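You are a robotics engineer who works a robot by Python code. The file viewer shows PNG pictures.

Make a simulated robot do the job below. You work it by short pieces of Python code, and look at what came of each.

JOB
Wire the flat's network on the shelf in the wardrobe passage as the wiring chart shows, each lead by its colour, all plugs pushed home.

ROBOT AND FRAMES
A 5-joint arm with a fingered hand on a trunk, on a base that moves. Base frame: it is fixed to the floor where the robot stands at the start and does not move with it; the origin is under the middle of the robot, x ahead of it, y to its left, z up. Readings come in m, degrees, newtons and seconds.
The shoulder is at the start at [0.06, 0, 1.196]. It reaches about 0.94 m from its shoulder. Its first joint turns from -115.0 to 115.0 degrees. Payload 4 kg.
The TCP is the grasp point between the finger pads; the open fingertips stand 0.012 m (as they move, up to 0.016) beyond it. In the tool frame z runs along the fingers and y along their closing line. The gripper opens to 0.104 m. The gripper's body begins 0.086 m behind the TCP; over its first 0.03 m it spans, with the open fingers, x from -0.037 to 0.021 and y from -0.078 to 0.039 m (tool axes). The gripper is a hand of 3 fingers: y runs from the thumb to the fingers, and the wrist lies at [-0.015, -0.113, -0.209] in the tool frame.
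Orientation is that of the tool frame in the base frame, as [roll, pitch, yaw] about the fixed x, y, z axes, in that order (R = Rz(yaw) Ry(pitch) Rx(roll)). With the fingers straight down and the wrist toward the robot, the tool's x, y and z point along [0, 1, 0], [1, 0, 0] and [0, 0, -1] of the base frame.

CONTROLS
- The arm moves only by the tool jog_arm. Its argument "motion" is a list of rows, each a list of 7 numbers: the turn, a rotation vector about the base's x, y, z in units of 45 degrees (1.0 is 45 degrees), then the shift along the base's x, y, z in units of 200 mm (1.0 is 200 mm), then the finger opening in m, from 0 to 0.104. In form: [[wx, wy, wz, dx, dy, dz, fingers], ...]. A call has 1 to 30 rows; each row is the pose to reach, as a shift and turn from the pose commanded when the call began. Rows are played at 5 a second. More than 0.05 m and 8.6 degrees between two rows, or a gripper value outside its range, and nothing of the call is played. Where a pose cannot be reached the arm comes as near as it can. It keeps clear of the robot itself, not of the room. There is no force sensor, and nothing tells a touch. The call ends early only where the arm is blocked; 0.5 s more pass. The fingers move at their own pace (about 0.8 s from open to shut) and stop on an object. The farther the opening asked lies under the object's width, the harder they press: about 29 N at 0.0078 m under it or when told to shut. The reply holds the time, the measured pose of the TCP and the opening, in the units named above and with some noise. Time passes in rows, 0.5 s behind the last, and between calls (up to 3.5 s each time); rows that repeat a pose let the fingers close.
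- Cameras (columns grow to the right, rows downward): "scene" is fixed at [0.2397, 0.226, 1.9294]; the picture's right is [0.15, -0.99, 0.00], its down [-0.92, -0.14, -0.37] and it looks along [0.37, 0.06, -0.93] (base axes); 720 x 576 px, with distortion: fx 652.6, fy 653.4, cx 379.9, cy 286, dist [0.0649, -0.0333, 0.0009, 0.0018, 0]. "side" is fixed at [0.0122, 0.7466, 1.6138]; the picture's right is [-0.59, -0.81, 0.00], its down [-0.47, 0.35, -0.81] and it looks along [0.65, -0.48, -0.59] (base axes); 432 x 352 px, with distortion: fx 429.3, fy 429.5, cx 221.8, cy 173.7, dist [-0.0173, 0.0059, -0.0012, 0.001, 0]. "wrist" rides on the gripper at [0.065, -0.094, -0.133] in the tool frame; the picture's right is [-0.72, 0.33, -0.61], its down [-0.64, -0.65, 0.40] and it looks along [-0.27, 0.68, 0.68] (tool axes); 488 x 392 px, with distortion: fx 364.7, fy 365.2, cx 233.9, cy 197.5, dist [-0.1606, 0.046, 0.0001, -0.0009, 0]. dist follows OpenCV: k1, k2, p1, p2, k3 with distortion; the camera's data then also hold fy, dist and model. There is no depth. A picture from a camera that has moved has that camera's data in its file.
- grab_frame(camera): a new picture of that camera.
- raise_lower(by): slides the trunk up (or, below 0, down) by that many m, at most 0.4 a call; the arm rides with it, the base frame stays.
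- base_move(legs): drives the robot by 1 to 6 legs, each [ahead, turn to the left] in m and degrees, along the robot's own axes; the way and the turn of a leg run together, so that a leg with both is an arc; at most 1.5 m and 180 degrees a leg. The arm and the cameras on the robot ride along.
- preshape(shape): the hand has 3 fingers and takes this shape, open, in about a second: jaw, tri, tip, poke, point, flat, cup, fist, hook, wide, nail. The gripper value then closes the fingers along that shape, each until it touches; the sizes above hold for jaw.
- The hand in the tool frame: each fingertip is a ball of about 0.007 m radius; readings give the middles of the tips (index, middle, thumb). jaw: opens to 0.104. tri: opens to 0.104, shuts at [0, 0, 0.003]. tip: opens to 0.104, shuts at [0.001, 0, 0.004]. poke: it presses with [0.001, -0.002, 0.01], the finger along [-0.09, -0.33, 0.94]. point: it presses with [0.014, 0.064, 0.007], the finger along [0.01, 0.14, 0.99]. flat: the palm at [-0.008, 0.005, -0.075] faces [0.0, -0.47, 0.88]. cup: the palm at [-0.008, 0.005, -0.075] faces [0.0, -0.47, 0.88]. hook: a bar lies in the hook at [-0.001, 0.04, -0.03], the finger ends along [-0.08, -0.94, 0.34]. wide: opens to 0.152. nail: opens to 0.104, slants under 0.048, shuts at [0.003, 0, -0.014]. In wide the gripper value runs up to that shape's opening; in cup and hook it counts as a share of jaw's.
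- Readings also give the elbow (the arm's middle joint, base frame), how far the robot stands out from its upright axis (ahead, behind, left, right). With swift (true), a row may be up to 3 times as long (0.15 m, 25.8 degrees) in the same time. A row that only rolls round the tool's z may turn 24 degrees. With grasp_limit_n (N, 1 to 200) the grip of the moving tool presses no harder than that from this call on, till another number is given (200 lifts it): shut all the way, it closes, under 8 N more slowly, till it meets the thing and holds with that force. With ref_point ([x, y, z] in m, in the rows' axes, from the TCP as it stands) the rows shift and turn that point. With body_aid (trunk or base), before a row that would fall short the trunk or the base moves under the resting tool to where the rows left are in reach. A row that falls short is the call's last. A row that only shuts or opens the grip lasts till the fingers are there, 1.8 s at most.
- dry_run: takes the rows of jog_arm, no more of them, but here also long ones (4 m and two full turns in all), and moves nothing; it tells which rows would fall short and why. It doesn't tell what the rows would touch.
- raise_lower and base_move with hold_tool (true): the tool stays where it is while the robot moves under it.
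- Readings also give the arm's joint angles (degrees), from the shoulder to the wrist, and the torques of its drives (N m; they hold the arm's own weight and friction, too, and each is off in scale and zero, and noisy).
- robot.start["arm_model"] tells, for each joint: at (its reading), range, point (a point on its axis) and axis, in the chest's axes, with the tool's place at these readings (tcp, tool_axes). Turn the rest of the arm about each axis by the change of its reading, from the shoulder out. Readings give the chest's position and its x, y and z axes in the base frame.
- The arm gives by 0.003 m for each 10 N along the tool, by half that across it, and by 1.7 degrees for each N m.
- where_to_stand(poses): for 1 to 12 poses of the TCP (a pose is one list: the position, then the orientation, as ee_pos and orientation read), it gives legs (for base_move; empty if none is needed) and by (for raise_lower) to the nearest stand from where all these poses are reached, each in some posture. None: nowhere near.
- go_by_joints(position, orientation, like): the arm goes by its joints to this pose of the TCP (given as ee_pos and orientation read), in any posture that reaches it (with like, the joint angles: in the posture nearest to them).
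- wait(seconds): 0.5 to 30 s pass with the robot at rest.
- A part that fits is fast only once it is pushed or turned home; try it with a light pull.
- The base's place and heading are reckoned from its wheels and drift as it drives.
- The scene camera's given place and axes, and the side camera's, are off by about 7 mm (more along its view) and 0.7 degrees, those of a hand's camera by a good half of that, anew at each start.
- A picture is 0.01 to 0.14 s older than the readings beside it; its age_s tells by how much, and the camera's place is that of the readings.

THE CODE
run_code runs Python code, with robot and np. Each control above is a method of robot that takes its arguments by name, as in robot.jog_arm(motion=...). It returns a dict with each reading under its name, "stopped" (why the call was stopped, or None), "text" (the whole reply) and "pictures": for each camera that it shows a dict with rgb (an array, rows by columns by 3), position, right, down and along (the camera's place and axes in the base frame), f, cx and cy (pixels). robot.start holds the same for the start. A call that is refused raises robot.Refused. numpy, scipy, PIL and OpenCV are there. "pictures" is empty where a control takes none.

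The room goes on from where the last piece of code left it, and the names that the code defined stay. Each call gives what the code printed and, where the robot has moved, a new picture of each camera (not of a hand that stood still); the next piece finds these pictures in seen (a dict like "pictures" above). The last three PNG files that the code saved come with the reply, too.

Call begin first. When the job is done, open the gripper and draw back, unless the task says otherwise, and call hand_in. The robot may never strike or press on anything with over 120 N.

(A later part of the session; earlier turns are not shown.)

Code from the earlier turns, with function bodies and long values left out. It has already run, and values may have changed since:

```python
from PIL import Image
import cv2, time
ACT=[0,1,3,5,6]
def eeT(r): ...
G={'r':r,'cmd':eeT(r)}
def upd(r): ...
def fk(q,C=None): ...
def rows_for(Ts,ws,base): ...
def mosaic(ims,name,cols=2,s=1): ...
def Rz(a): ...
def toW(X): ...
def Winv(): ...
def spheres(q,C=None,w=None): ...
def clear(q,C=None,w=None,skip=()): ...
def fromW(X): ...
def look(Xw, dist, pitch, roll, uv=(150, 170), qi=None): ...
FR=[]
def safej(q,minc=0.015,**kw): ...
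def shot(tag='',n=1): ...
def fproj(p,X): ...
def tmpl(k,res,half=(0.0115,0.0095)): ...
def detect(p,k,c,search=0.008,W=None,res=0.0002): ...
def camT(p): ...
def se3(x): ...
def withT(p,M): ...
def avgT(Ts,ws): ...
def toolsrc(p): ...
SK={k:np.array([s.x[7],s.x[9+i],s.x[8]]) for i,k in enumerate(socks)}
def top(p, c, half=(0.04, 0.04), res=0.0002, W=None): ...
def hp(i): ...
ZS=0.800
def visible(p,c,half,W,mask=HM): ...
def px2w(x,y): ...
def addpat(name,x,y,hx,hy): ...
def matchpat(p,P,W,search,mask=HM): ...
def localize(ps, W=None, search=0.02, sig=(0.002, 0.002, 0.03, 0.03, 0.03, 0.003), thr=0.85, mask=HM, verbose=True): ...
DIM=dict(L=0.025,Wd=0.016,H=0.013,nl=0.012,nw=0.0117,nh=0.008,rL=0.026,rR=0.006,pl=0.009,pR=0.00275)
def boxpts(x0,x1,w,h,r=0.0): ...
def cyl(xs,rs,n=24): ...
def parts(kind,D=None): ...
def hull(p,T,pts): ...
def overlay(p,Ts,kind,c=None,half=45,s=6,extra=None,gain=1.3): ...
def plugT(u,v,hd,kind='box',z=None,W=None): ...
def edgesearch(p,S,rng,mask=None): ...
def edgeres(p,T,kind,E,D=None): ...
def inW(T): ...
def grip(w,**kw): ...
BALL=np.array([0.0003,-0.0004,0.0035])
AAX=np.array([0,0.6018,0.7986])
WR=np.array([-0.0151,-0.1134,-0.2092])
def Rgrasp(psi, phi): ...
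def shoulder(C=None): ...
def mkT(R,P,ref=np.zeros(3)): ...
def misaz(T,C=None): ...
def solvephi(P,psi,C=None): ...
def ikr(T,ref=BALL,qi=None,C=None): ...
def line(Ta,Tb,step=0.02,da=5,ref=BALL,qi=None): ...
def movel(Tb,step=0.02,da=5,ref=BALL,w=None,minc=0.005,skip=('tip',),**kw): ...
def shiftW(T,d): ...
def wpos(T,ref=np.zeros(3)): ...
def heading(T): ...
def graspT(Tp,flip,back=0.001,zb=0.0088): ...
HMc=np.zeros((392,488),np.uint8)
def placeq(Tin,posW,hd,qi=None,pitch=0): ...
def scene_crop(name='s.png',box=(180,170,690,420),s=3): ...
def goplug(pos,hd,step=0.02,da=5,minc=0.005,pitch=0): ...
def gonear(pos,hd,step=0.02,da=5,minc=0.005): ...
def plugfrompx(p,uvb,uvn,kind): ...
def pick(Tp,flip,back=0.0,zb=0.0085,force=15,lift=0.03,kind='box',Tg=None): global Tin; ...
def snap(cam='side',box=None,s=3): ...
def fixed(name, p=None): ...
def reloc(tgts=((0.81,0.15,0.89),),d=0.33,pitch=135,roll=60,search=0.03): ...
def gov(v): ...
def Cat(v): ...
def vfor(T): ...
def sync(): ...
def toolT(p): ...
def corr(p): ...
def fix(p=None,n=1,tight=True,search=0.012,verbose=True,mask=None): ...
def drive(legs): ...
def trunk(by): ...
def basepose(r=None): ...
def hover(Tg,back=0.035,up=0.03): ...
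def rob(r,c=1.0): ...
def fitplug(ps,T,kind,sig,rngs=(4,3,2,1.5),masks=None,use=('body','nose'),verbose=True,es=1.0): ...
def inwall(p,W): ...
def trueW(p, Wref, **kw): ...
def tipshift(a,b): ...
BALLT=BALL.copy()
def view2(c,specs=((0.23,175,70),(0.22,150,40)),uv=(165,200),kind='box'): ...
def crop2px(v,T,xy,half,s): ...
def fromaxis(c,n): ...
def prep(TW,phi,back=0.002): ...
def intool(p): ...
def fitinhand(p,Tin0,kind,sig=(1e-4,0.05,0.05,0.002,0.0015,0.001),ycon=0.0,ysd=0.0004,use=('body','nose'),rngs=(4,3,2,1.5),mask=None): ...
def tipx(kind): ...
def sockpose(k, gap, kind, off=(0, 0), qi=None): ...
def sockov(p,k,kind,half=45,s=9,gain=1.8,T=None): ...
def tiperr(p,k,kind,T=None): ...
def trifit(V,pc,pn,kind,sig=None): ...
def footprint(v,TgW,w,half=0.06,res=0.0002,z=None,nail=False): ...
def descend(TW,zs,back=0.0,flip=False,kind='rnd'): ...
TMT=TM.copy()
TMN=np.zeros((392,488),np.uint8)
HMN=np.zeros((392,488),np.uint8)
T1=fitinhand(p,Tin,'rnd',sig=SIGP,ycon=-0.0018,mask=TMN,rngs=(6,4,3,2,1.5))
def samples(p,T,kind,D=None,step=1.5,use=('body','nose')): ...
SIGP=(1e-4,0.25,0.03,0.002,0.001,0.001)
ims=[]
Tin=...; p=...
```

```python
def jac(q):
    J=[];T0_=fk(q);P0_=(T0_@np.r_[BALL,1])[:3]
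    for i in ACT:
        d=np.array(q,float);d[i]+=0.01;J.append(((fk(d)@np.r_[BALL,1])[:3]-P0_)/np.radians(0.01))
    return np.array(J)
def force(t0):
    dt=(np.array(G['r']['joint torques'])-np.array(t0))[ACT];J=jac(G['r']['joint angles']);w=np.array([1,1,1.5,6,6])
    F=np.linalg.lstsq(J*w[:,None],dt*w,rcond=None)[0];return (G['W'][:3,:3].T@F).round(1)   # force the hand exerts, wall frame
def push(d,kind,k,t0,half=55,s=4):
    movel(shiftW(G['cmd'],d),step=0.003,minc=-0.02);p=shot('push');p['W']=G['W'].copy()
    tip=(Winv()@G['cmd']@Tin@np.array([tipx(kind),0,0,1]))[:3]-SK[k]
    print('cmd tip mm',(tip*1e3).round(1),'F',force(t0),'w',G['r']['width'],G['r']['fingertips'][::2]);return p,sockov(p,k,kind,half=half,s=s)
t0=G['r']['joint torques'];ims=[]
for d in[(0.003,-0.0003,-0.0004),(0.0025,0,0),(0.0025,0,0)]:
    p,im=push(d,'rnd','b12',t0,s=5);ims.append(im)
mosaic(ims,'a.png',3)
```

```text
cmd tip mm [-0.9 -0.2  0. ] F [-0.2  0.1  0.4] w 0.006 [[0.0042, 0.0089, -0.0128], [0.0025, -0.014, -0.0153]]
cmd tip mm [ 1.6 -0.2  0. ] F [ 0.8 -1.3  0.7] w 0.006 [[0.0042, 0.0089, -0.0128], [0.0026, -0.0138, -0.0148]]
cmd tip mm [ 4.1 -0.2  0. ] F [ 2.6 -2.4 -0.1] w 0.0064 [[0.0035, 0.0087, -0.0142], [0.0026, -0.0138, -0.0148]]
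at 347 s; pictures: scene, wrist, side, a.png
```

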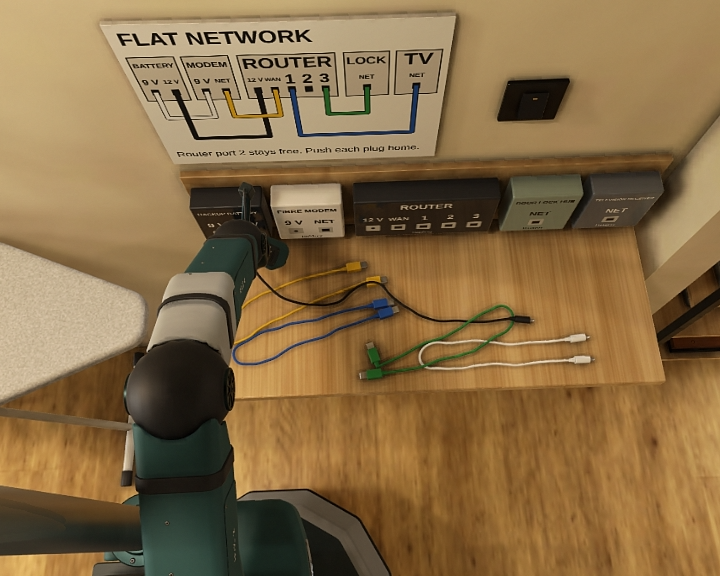

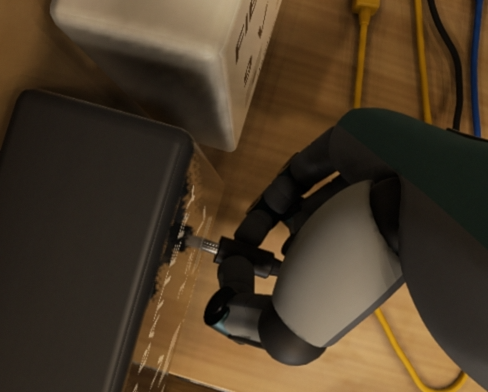

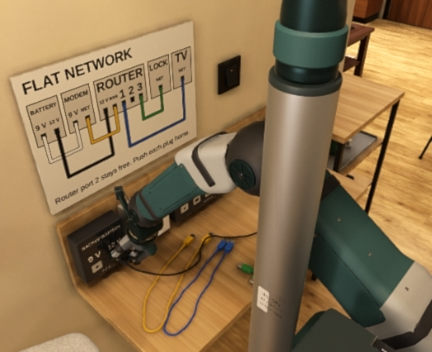

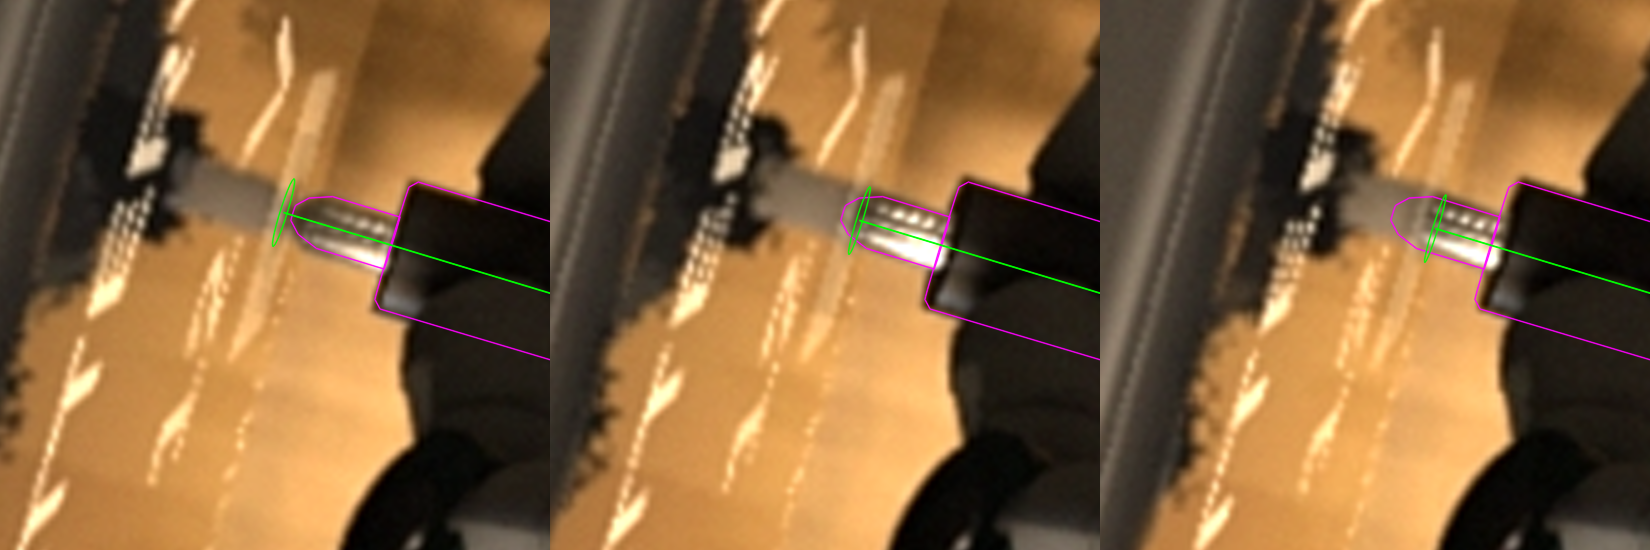

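```python
ims=[]
for d in[(0.0025,0,0),(0.0025,0,0),(0.002,0,0)]:
    p,im=push(d,'rnd','b12',t0,s=5);ims.append(im)
mosaic(ims,'a.png',3)
```

```text
cmd tip mm [ 6.6 -0.2  0. ] F [ 4.7 -2.4  0.1] w 0.0064 [[0.0035, 0.0087, -0.0142], [0.0018, -0.0142, -0.0147]]
cmd tip mm [ 9.1 -0.2  0. ] F [ 7.1 -3.2 -0.8] w 0.0066 [[0.0035, 0.0087, -0.0142], [0.0018, -0.0142, -0.0147]]
cmd tip mm [11.1 -0.2  0. ] F [ 7.9 -3.7 -2. ] w 0.0067 [[0.0035, 0.0087, -0.0142], [0.0018, -0.0142, -0.0147]]
at 350 s; pictures: scene, wrist, side, a.png
```

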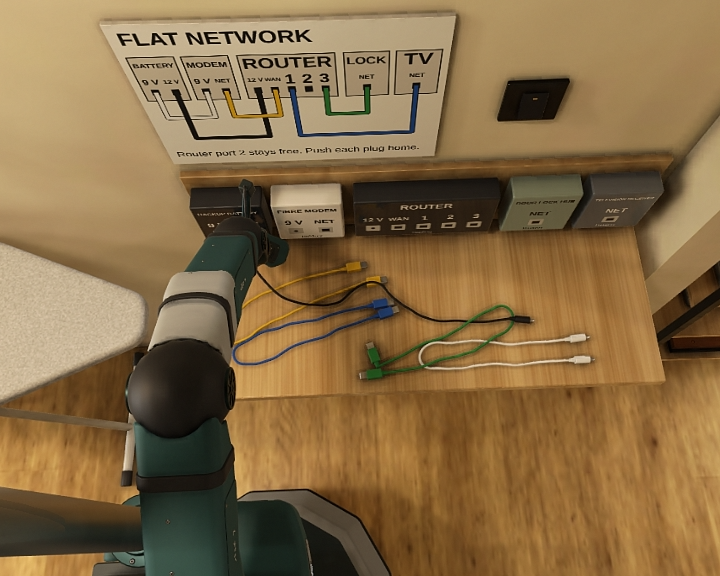

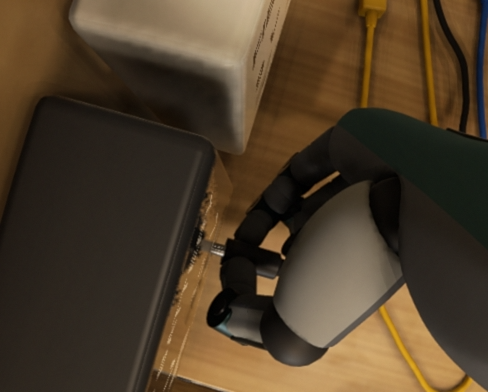

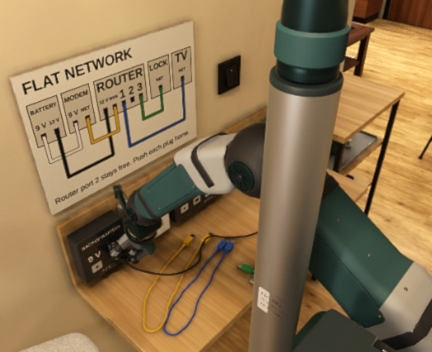

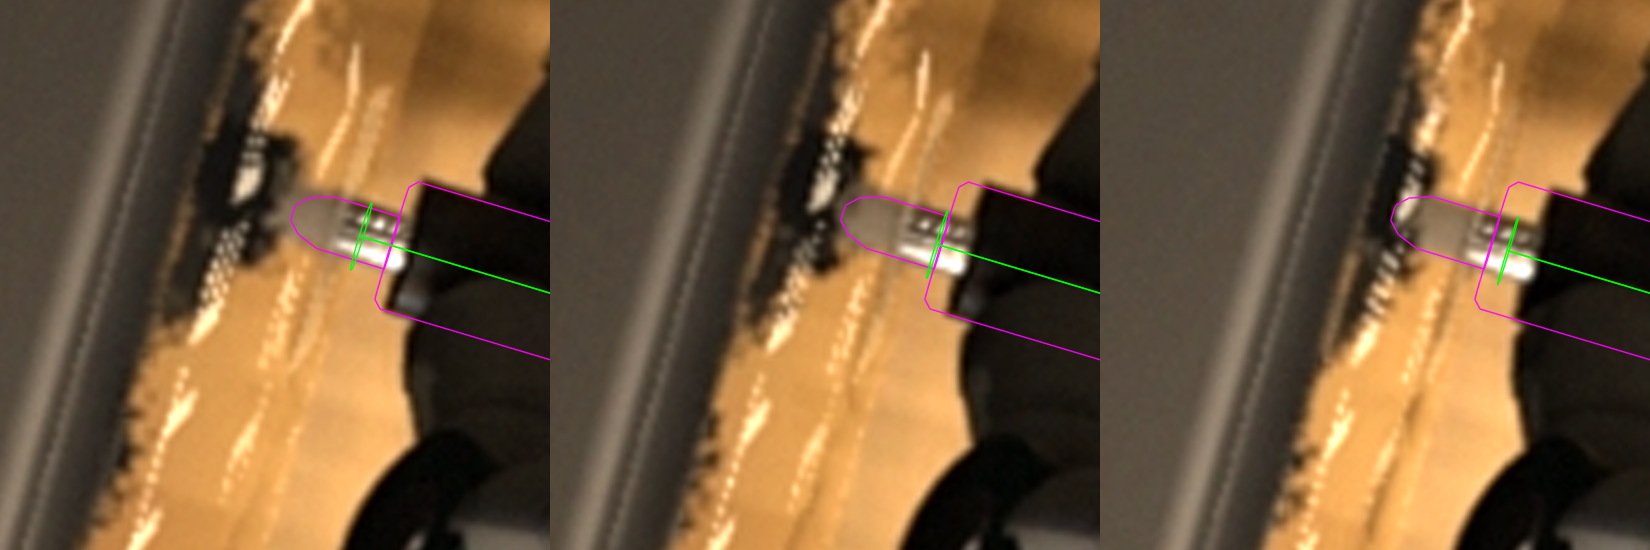

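```python
ims=[]
p,im=push((-0.002,0.001,0.0004),'rnd','b12',t0,s=5);ims.append(im)
grip(0.0,grasp_limit_n=18)
p,im=push((0.0,0.0,0.0),'rnd','b12',t0,s=5);ims.append(im)
p,im=push((0.002,0.0,0.0),'rnd','b12',t0,s=5);ims.append(im)
mosaic(ims,'a.png',3)
```

```text
cmd tip mm [9.1 0.8 0.4] F [ 4.2 -2.9  0.1] w 0.0067 [[0.0035, 0.0087, -0.0142], [0.0029, -0.0131, -0.0154]]
cmd tip mm [9.1 0.8 0.4] F [ 4.  -3.7 -0.4] w 0.006 [[0.0035, 0.0087, -0.0142], [0.0029, -0.0131, -0.0154]]
cmd tip mm [11.1  0.8  0.4] F [ 6.9 -4.4 -1.2] w 0.006 [[0.0035, 0.0087, -0.0142], [0.0029, -0.0131, -0.0154]]
at 353 s; pictures: scene, wrist, side, a.png
```

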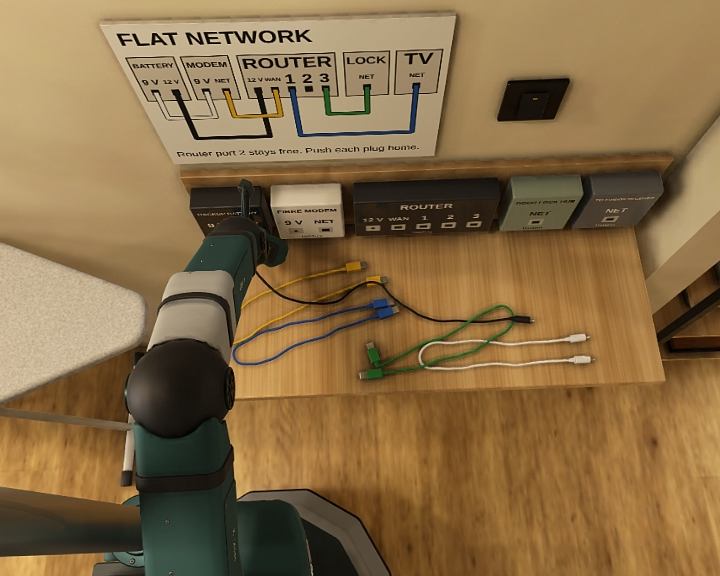

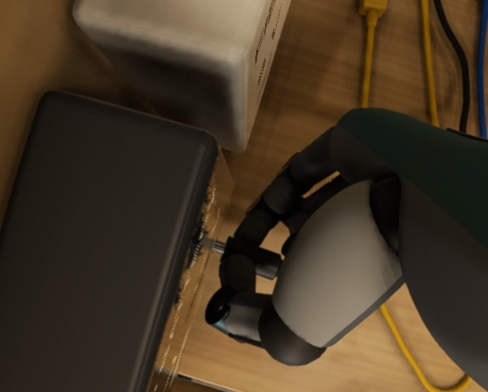

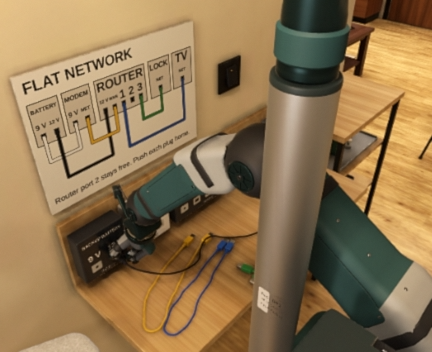

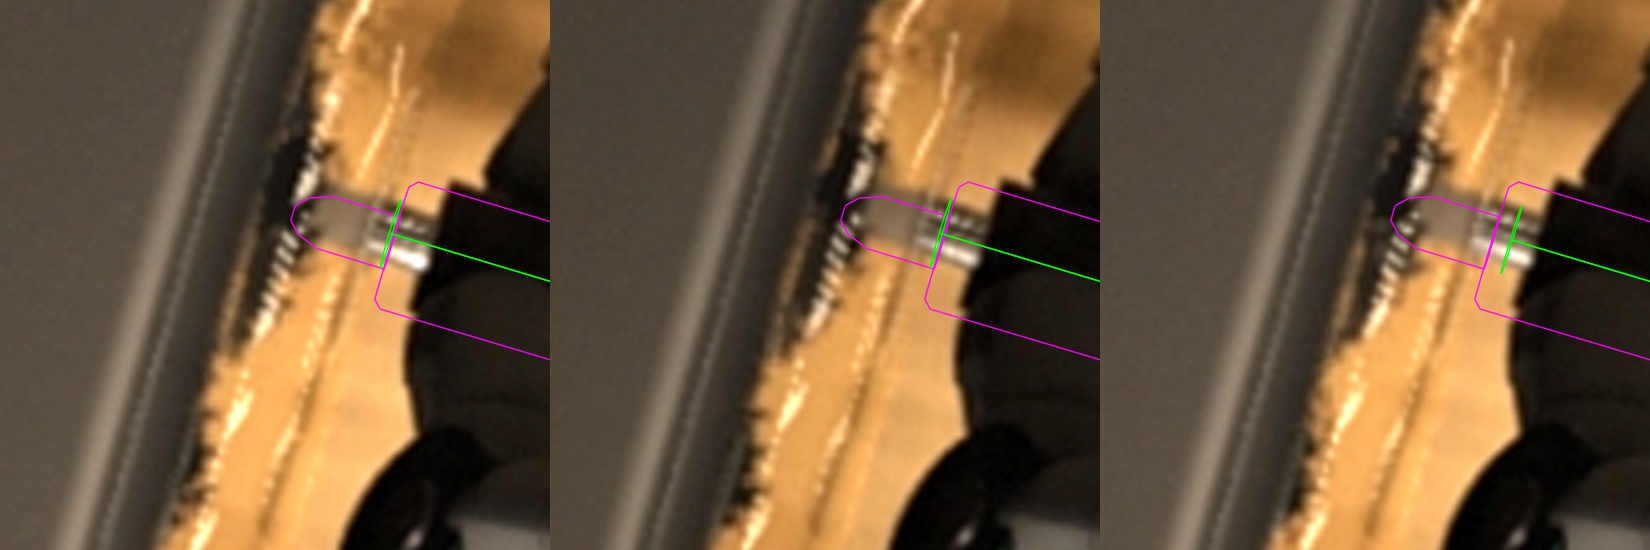

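```python
ims=[]
grip(0.0,grasp_limit_n=26)
for d in[(0.002,-0.0004,0),(0.002,0,0),(0.002,0,0)]:
    p,im=push(d,'rnd','b12',t0,s=5);ims.append(im);print((np.array(G['r']['joint torques'])-t0).round(2),(wpos(eeT(G['r']),BALL)-wpos(G['cmd'],BALL)).round(4))
    if G['r']['width']<0.003:break
mosaic(ims,'a.png',3)
```

```text
cmd tip mm [13.1  0.4  0.4] F [ 6.6 -4.  -0.5] w 0.0054 [[0.0038, 0.0093, -0.0126], [0.0029, -0.0131, -0.0154]]
[ 2.61 -1.12  0.06 -3.02 -0.04 -1.24  0.32] [-0.0024  0.0004  0.0012]
cmd tip mm [15.1  0.4  0.4] F [ 6.7 -3.6 -0.8] w 0.0052 [[0.0038, 0.0093, -0.0126], [0.0029, -0.0131, -0.0154]]
[ 2.34 -0.89 -0.21 -2.92 -0.04 -1.21  0.33] [-0.0014 -0.0001  0.0014]
cmd tip mm [17.1  0.4  0.4] F [ 9.8 -4.4 -2. ] w 0.0055 [[0.0038, 0.0093, -0.0126], [0.0029, -0.0131, -0.0154]]
[ 2.92 -0.91 -0.18 -3.85 -0.06 -1.73  0.41] [-0.0035 -0.0002  0.0018]
at 357 s; pictures: scene, wrist, side, a.png
```

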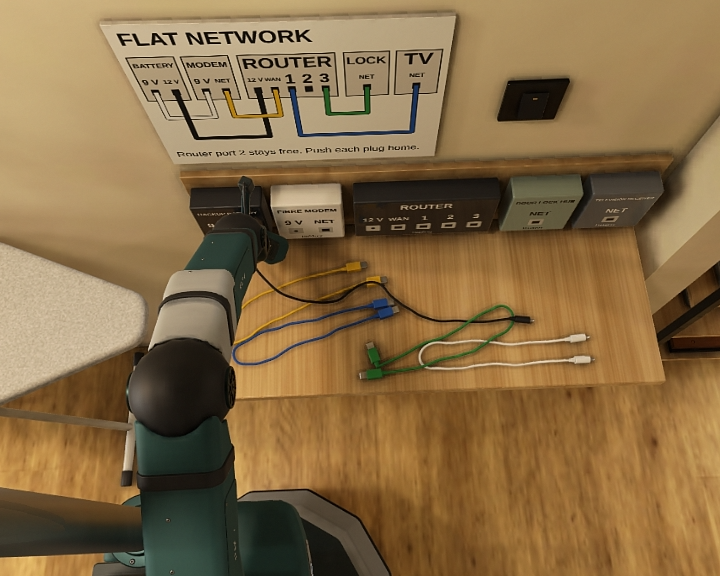

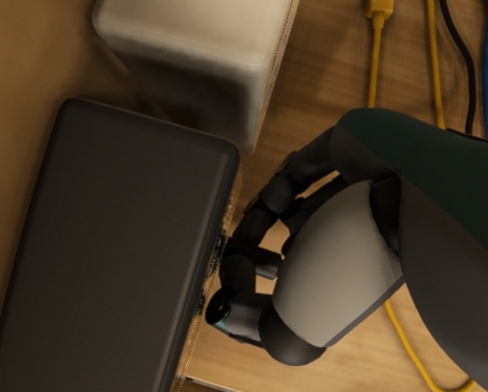

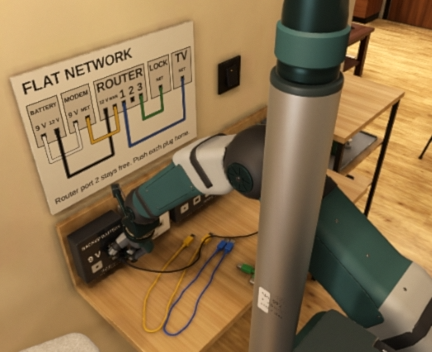

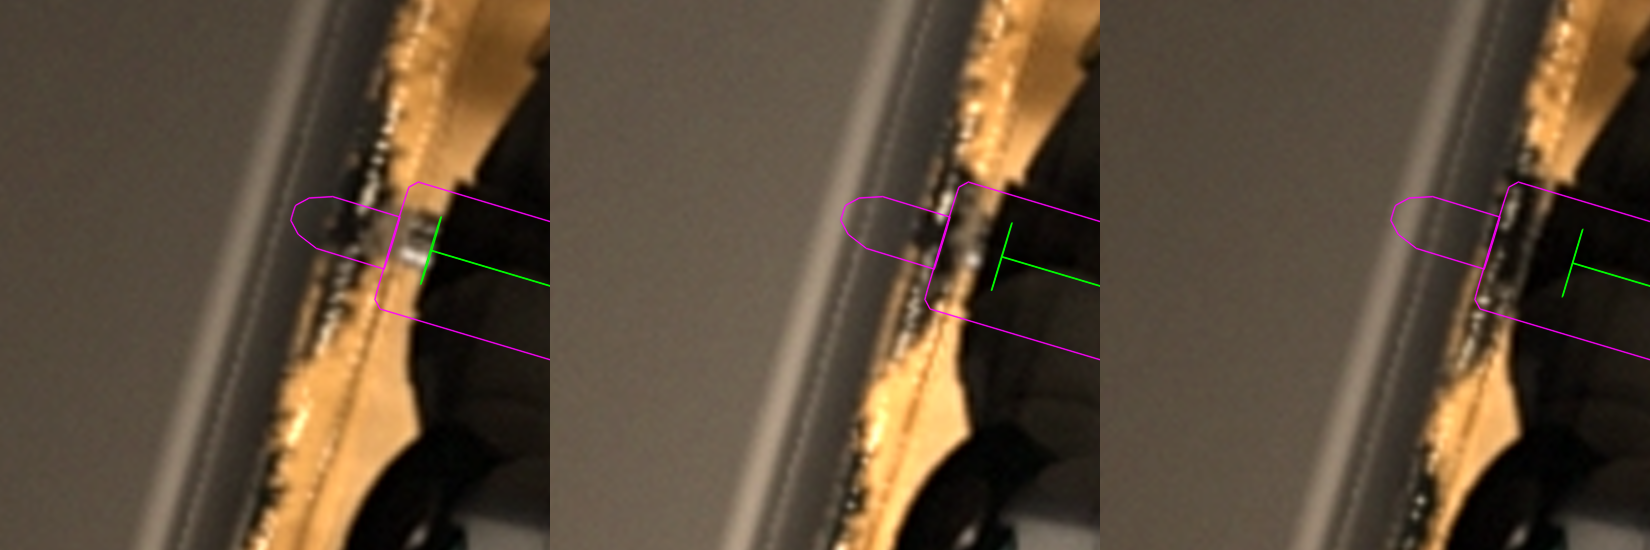

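```python
p,im=push((0.002,0,0),'rnd','b12',t0,s=5)
p,im2=push((-0.004,0,0),'rnd','b12',t0,s=5)
grip(0.024)
movel(shiftW(G['cmd'],(-0.012,0,0.0)),step=0.006,minc=-0.02)
Tz=G['cmd'].copy();Tz[:3,3]-=Tz[:3,2]*0.045;movel(Tz,step=0.012,minc=-0.02)
p=fix(n=2,mask=HMN)
def seatT(k,kind,gap=0.0):
    T=np.eye(4);T[:3,3]=SK[k]-np.array([gap+(DIM['L'] if kind=='box' else DIM['rL'])/2,0,0]);return T
Image.fromarray(overlay(inwall(p,G['W']),seatT('b12','rnd'),'rnd',half=50,s=8,gain=2.2)).save('a.png')
```

```text
cmd tip mm [19.1  0.3  0.4] F [11.7 -5.6 -1.4] w 0.0053 [[0.0037, 0.0089, -0.0138], [0.0029, -0.0131, -0.0154]]
cmd tip mm [15.1  0.3  0.4] F [ 6.1 -7.  -1.4] w 0.0051 [[0.0037, 0.0076, -0.0124], [0.0029, -0.0131, -0.0154]]
loc n 4 rms px 0.15 rot [-0.18  0.09 -0.03] shift mm [0.9 0.2 1.9]
at 363 s; pictures: scene, wrist, side, a.png
```

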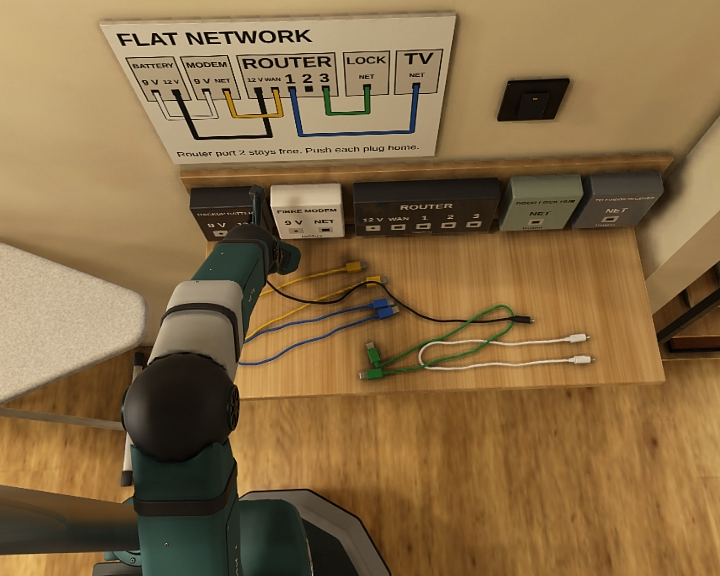

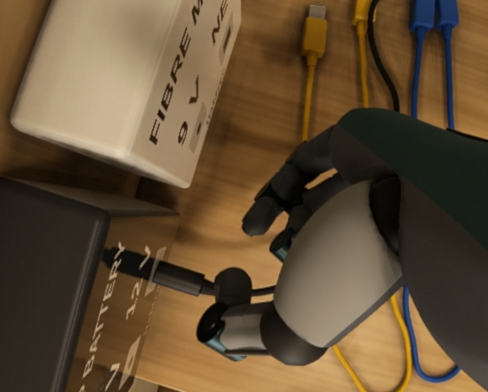

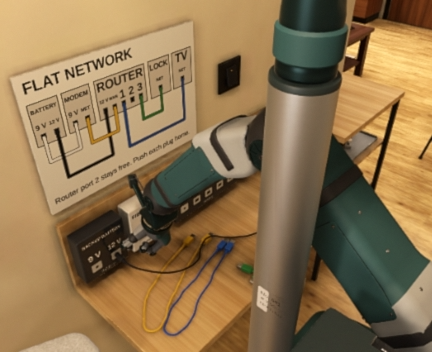

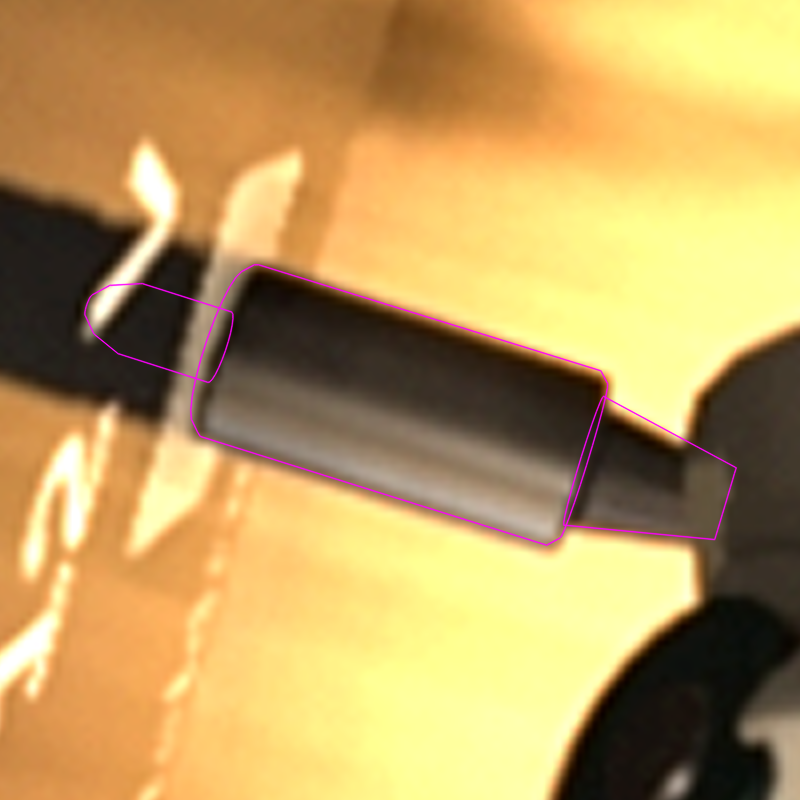

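```python
movel(shiftW(G['cmd'],(-0.07,0,0.08)),minc=-0.02)
grip(0.04);r=upd(robot.preshape(shape='tip'));G['w']=0.104;BALL[:]=BALLT;grip(0.03)
safej([-70,10,0,115,0,35,60])
gov(0.12)
ps=reloc(((0.81,0.0,0.89),),d=0.36)
def overview(specs):
    out=[]
    for c,d,pi,ro in specs:
        q,e=look(c,d,pi,ro,uv=(200,150));safej(q,0.03);p=corr(shot('o',2));out.append(inwall(p,G['W']))
    return out
def orthomap(vs,c=(0.66,0.06),half=(0.42,0.16),res=0.0005,z=ZS+0.004,mask=None):
    acc=0;ws=0
    for v in vs:
        im=top(v,(*c,z),half,res,W=np.eye(4)).astype(np.float32);m=np.zeros((392,488,3),np.uint8);m[3:-3,3:-3]=255;m[(HMc if mask is None else mask)>0]=0
        m[cv2.dilate(HMc,np.ones((15,15)))>0]=0
        w=top(dict(v,rgb=m),(*c,z),half,res,W=np.eye(4))[...,0]>250;ny,nx=w.shape
        gx,gy=np.meshgrid((np.arange(nx)-(nx-1)/2)*res,(np.arange(ny)-(ny-1)/2)*res);P=v['position']
        d2=(c[0]-gy-P[0])**2+(c[1]-gx-P[1])**2+(z-P[2])**2;w=w*(0.05/d2)**20;acc=acc+im*w[...,None];ws=ws+w
    im=(acc/np.maximum(ws,1e-30)[...,None]*1.3).clip(0,255).astype(np.uint8);ny,nx=im.shape[:2]
    for vv in np.arange(-0.35,0.5,0.05):
        x=int((nx-1)/2-(vv-c[1])/res);cv2.line(im,(x,0),(x,10),(255,255,255),1);cv2.putText(im,'%.2f'%vv,(x-18,24),0,0.45,(255,255,255),1,cv2.LINE_AA)
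    for uu in np.arange(0.5,0.85,0.05):
        y=int((ny-1)/2-(uu-c[0])/res);cv2.line(im,(0,y),(10,y),(255,255,255),1);cv2.putText(im,'%.2f'%uu,(12,y+4),0,0.45,(255,255,255),1,cv2.LINE_AA)
    return im
OV=overview([((0.66,0.16,0.8),0.32,172,90),((0.58,0.12,0.8),0.3,175,90),((0.66,-0.05,0.8),0.32,172,90),((0.6,-0.15,0.8),0.32,175,90)])
Image.fromarray(orthomap(OV)).save('a.png')
```

```text
base [  0.1371   0.1182 -90.1404]
loc n 22 rms px 0.04 rot [ 0.08 -0.07  0.03] shift mm [ 1.9  1.7 -1. ] 
base [  0.1353   0.1167 -90.1687]
at 382 s; pictures: scene, wrist, side, a.png
```

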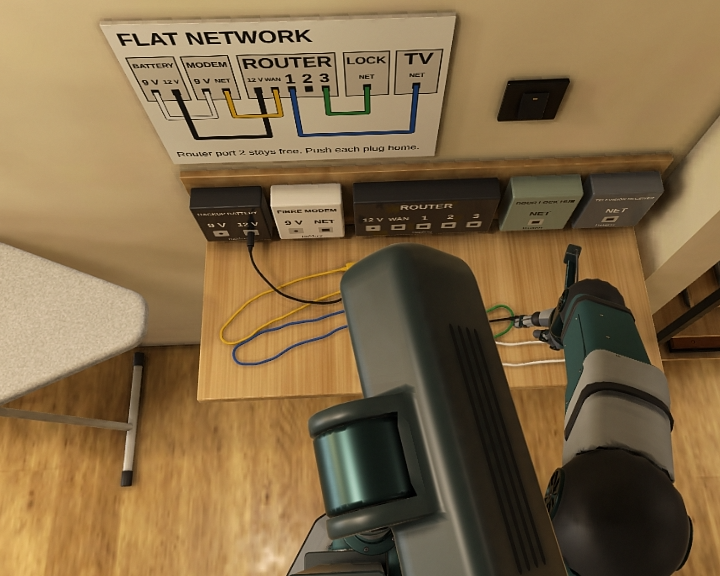

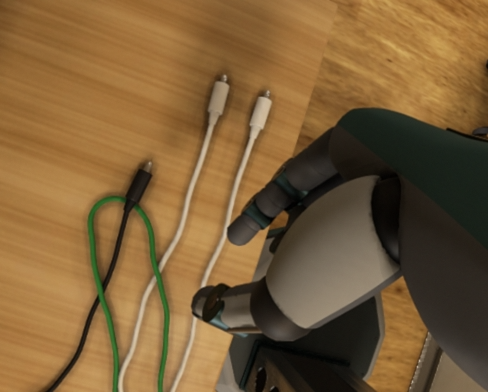

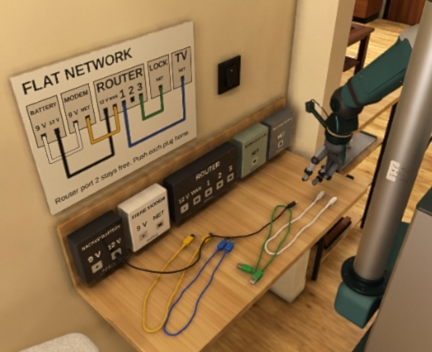

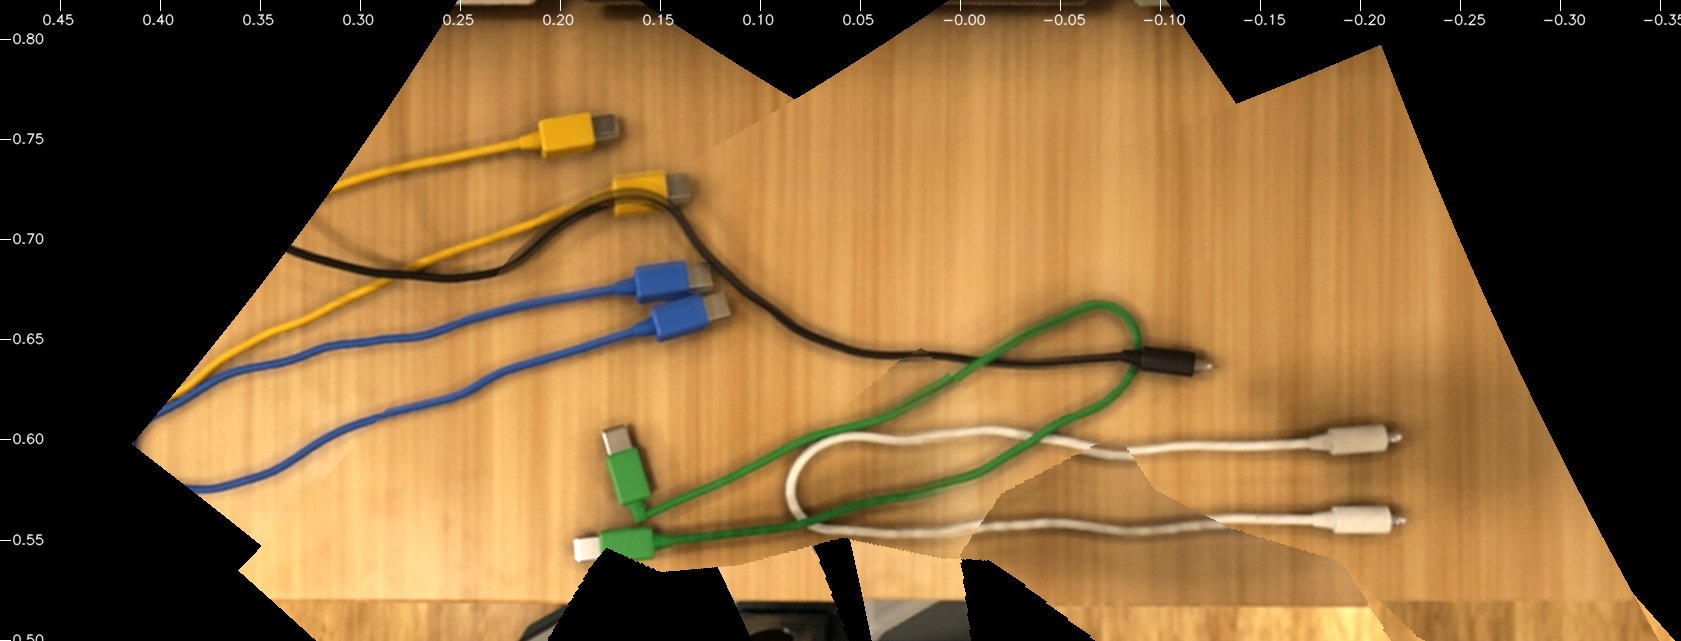

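```python
def flatT(u,v,hd,kind='box'): return plugT(u,v,hd,kind,W=np.eye(4))
def mappx(x,y,c=(0.66,0.06),half=(0.42,0.16),res=0.0005): return (c[0]-(y-half[1]/res)*res,c[1]-(x-half[0]/res)*res)
def frommap(b,n,kind='box',vs=None,**kw):
    b=np.array(mappx(*b,**kw));n=np.array(mappx(*n,**kw));T=flatT(b[0],b[1],np.degrees(np.arctan2(*(n-b)[::-1])),kind)
    if vs:
        vv=[v for v in vs if (lambda uv:20<uv[0]<468 and 20<uv[1]<372 and not cv2.dilate(HMc,np.ones((25,25)))[int(uv[1]),int(uv[0])])(fproj(v,T[:3,3])[0])]
        T=fitplug(vv,T,kind,[1e-4,0.01,0.1,.003,.003,.0005],masks=[HMc]*len(vv),use=('body','nose') if kind=='box' else('body',))
    print(inW(G['W']@T));return T
PW={}
PW['g1']=frommap((628,477),(615,430),vs=OV);PW['g2']=frommap((626,543),(577,549),vs=OV)
def gouv(u,v,hd=-90):
    u0,v0,h0=basepose();d=np.array([u-u0,v-v0]);a=np.degrees(np.arctan2(d[1],d[0]));dist=np.linalg.norm(d)
    if abs((a-h0+180)%360-180)>90:a-=180;dist=-dist
    t=(a-h0+180)%360-180;print('turn',t,'drive',dist)
    drive([[0,t],[dist,0]]);u0,v0,h0=basepose()
    if abs(hd-h0)>0.7:drive([[0,(hd-h0+180)%360-180]])
safej([-70,10,0,115,0,35,60])
gouv(0.175,0.47)
ps=reloc(((0.81,0.05,0.89),),d=0.36);print(prep(PW['g1'],50))
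```

```text
fit n 81 med px 0.20 d deg [-0.  -0.1  1.5] mm [0.46 0.19 0.01]
uvz [0.5819 0.1663 0.8065] rpy [-0.  -0.1 17. ]
fit n 79 med px 0.22 d deg [ 0. -0. -2.] mm [ 0.33  0.25 -0.02]
uvz [0.5482 0.1673 0.8065] rpy [ 0. -0. 95.]
turn -6.233147780643435 drive -0.3555126759578508
base [  0.1729   0.469  -96.1772]
base [  0.1729   0.4688 -90.0562]
loc n 16 rms px 0.04 rot [-0.07 -0.09  0.33] shift mm [-3.3  0.2  2. ] 
base [  0.1776   0.4711 -90.3838]
0.39039289543156824
at 391 s; pictures: scene, wrist, side
```

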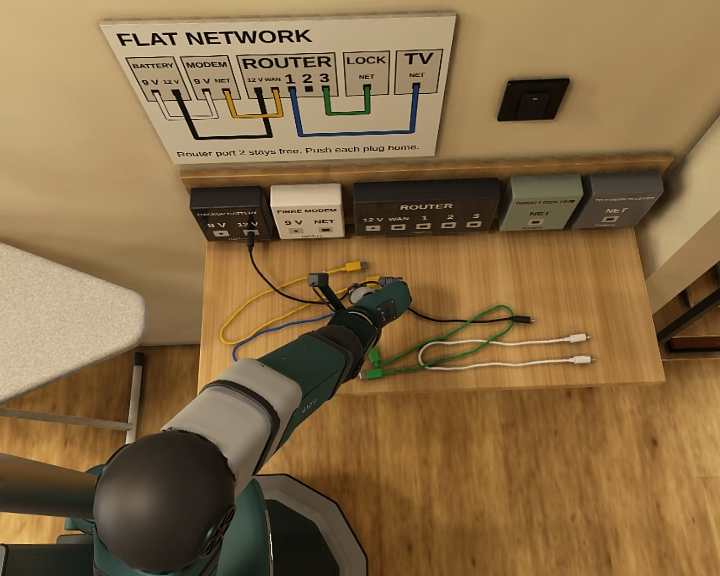

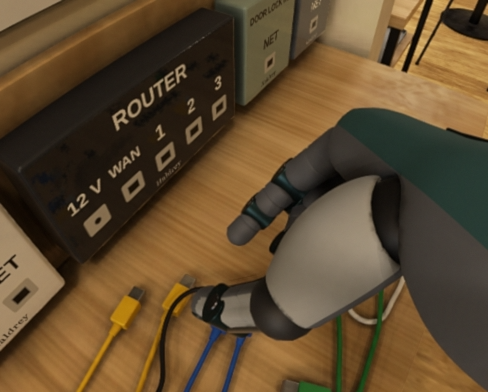

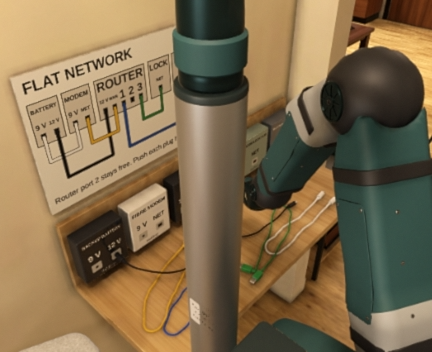

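```python
def RgW(psi,phi): return G['W'][:3,:3].T@Rgrasp(psi,phi)
def baseok(u,v,h):
    R=Rz(h)[:2,:2];c=np.array([u,v])
    m=min(np.linalg.norm(c-np.array([0.46,0.863]))-0.305,u-0.31+0.5,np.linalg.norm(np.maximum(0,np.maximum(np.array([0.72,-0.5])-c,c-np.array([1.2,-0.355]))))-0.31)
    for x,y in[(0.14,0.26),(0.14,-0.26),(0.17,0),(-0.2,0.26),(-0.2,-0.26),(-0.27,0)]:
        P=c+R@np.array([x,y]);m=min(m,0.50-P[0])
    return m
def planstand(TW,k,phis=(46,48,50),back=0.003,Dmin=0.34,show=3,hpref=None):
    out=[];u0,v0,h0=basepose();hp=heading(G['W']@TW)
    for phi in phis:
        Tp=mkT(RgW(hp,phi),(TW@np.array([-back,0,0,1]))[:3],BALL);Ti=mkT(RgW(0,phi),SK[k]-np.array([0.021+back,0,0]),BALL)
        ws=[(T@np.r_[WR,1])[:2] for T in(Tp,Ti)];ds=[(T[:3,:3]@AAX)[:2] for T in(Tp,Ti)];ds=[d/np.linalg.norm(d) for d in ds];az=[np.degrees(np.arctan2(d[1],d[0])) for d in ds]
        for Di in np.arange(0.42,0.645,0.01):
            Si=ws[1]-Di*ds[1]
            for h in np.arange(-120,61,2.0):
                e=Rz(h)[:2,0];A=np.array([ds[0],-e]).T
                if abs(np.linalg.det(A))<0.15:continue
                Dp,s=np.linalg.solve(A,ws[0]-Si)
                if not Dmin<Dp<0.64 or abs(s)>0.45:continue
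                Sp=Si-s*e;Bp=Sp-0.06*e;Bi=Si-0.06*e;j=[h-a for a in az]
                if min(j)<-80 or max(j)>95:continue
                m=min(baseok(*Bp,h),baseok(*Bi,h))
                if m<0.012:continue
                adj=abs(np.sin(np.radians(h-az[1])))
                if adj<0.45:continue
                cost=abs(s)*1.0+max(0,Di-0.58)*3+max(0,0.42-Dp)*3+max(0,Dp-0.58)*3+max(0,0.05-m)*3+0.1*(1-adj)+abs(h-(h0 if hpref is None else hpref))*0.0008+abs(phi-48)*0.005
                out.append((cost,phi,h,Bp,s,Dp,Di,m,j))
    out.sort(key=lambda o:o[0])
    for o in out[:show]:print('cost %.2f phi %d head %.0f base %s drive %.3f Dp %.2f Di %.2f margin %.3f j1 %s'%(o[0],o[1],o[2],o[3].round(3),o[4],o[5],o[6],o[7],np.round(o[8])))
    return out[0] if out else None
pl=planstand(PW['g1'],'lock')
```

```text
cost 0.31 phi 48 head -12 base [-0.049  0.44 ] drive 0.204 Dp 0.43 Di 0.58 margin 0.141 j1 [16. 33.]
cost 0.32 phi 50 head -12 base [-0.056  0.433] drive 0.201 Dp 0.43 Di 0.58 margin 0.134 j1 [16. 33.]
cost 0.32 phi 46 head -12 base [-0.04   0.447] drive 0.208 Dp 0.43 Di 0.58 margin 0.146 j1 [17. 34.]
at 391 s; pictures: none, as the robot has not moved
```

```python
TUCK=[0,-5,0,125,0,40,60]
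def tuck(j1=0):
    q=np.array(TUCK,float);q[0]=G['r']['joint angles'][0]
    if wpos(G['cmd'])[2]<0.95: movel(shiftW(G['cmd'],(-0.02,0,0.97-wpos(G['cmd'])[2])),minc=-0.02)
    safej(q,0.02);q[0]=j1;safej(q,0.02)
def gostand(u,v,h):
    tuck();gouv(u,v,h)
def dry(Ts):
    r=robot.dry_run(motion=rows_for(Ts,[G['w']]*len(Ts),G['cmd']));print(r['text'][:400]);return r
gostand(*pl[3],pl[2])
ps=reloc(((0.81,0.2,0.89),),d=0.36)
def hoverat(TW,flip=False,kind='box',back=0.003,bk=0.04,up=0.035,mask=None,skipfix=False):
    Tg,phi=graspT(G['W']@TW,flip,back,0.011);print('phi',phi)
    Th=hover(Tg,bk,up);qh,M,ep,eo=ikr(Th);print(qh.round(1),clear(qh))
    qa,_,_,_=ikr(shiftW(Th,(0,0,0.05)));safej(qa,0.01);movel(M,minc=-0.01)
    p=fix(n=2,mask=mask);v=inwall(p,G['W'])
    T2=fitplug(v,TW,kind,[1e-4,0.005,0.04,0.0015,0.0015,0.0002],masks=[HMc if mask is None else mask],use=('body','nose') if kind=='box' else('body',),rngs=(4,3,2,1.5));print(inW(G['W']@T2))
    Tg,phi=graspT(G['W']@T2,flip,back,0.011)
    mosaic([overlay(v,[TW,T2],kind,half=60,s=5,gain=1.5),footprint(v,Winv()@Tg,G['w'],nail=BALL[2]<0)],'a.png');return T2
grip(0.026)
PW['g1']=hoverat(PW['g1'])
```

```text
turn -81.72861521839062 drive 0.22810283501235407
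base [  -0.0496    0.4389 -171.261 ]
base [ -0.0495   0.4391 -13.2986]
loc n 23 rms px 0.05 rot [-0.05  0.09 -0.08] shift mm [ 0.1 -4.3 -1.8] 
base [ -0.0498   0.4425 -13.2333]
phi 47.92353840236912
[ 18.   48.4   0.  117.8   0.  -43.7  59.9] (0.0388, 'tip-shelf')
loc n 8 rms px 0.04 rot [ 0.   -0.01 -0.03] shift mm [0.3 0.3 0.2] 
fit n 54 med px 0.32 d deg [ 0.   0.  -0.9] mm [-0.54 -0.86 -0.  ]
uvz [0.5816 0.1653 0.8065] rpy [ 0.  -0.1 16.1]
at 416 s; pictures: scene, wrist, side, a.png
```

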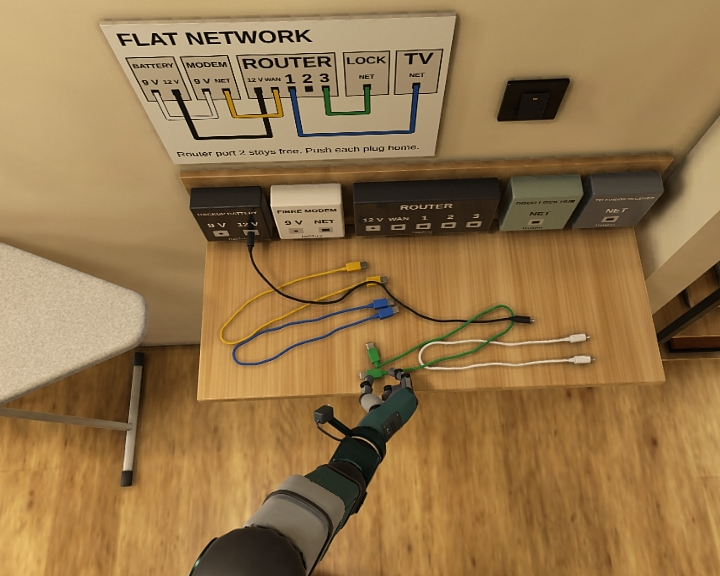

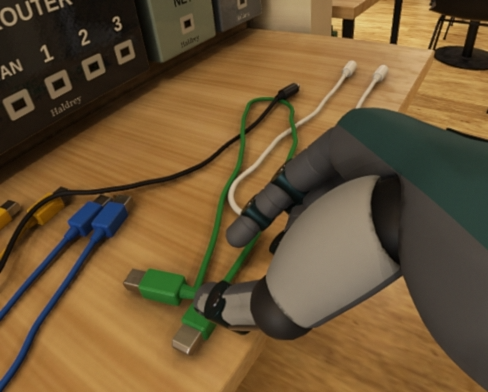

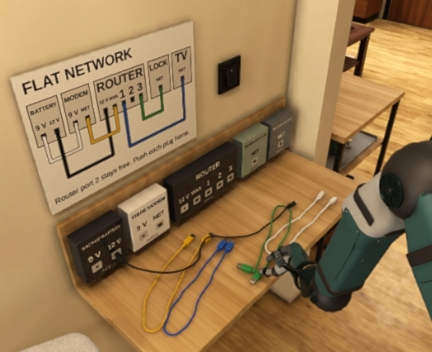

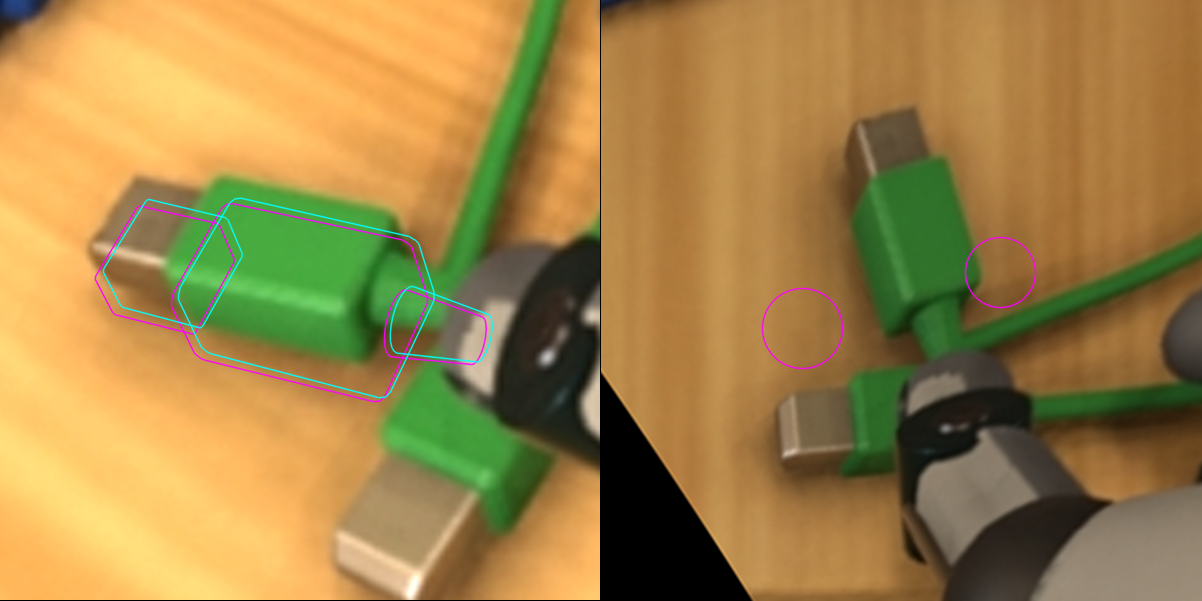

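```python
print('tuck reach',max(np.linalg.norm(c[:2])+rr for c,rr,n in spheres(np.array(TUCK,float),np.eye(4),0.03)))
v=inwall(corr(FR[-1]),G['W'])
T0g=frommap((628,477),(615,430))
vs=[OV[1],v]
print([fproj(o,T0g[:3,3]) for o in OV])
T=T0g@se3(np.array([0,0,0,0,0,0.004]))
T=fitplug(vs,T,'box',[.2,.2,.1,.003,.003,.004],masks=[HMc,TMT],rngs=(5,4,3,2,1.5));print(inW(G['W']@T))
mosaic([overlay(o,T,'box',half=50,s=7,gain=1.5) for o in vs],'a.png')
```

```text
tuck reach 0.5038599056327194
uvz [0.5815 0.166  0.8065] rpy [ 0.   0.  15.5]
[array([[248.8704, 226.7971]]), array([[154.5439, 183.8153]]), array([[152.1209, 411.1391]]), array([[111.5513, 490.8176]])]
fit n 190 med px 0.20 d deg [-12.7  -0.9   1.6] mm [ 0.28 -0.65  1.25]
uvz [0.5819 0.1654 0.8118] rpy [-12.7  -0.7  17.1]
at 416 s; pictures: a.png
```

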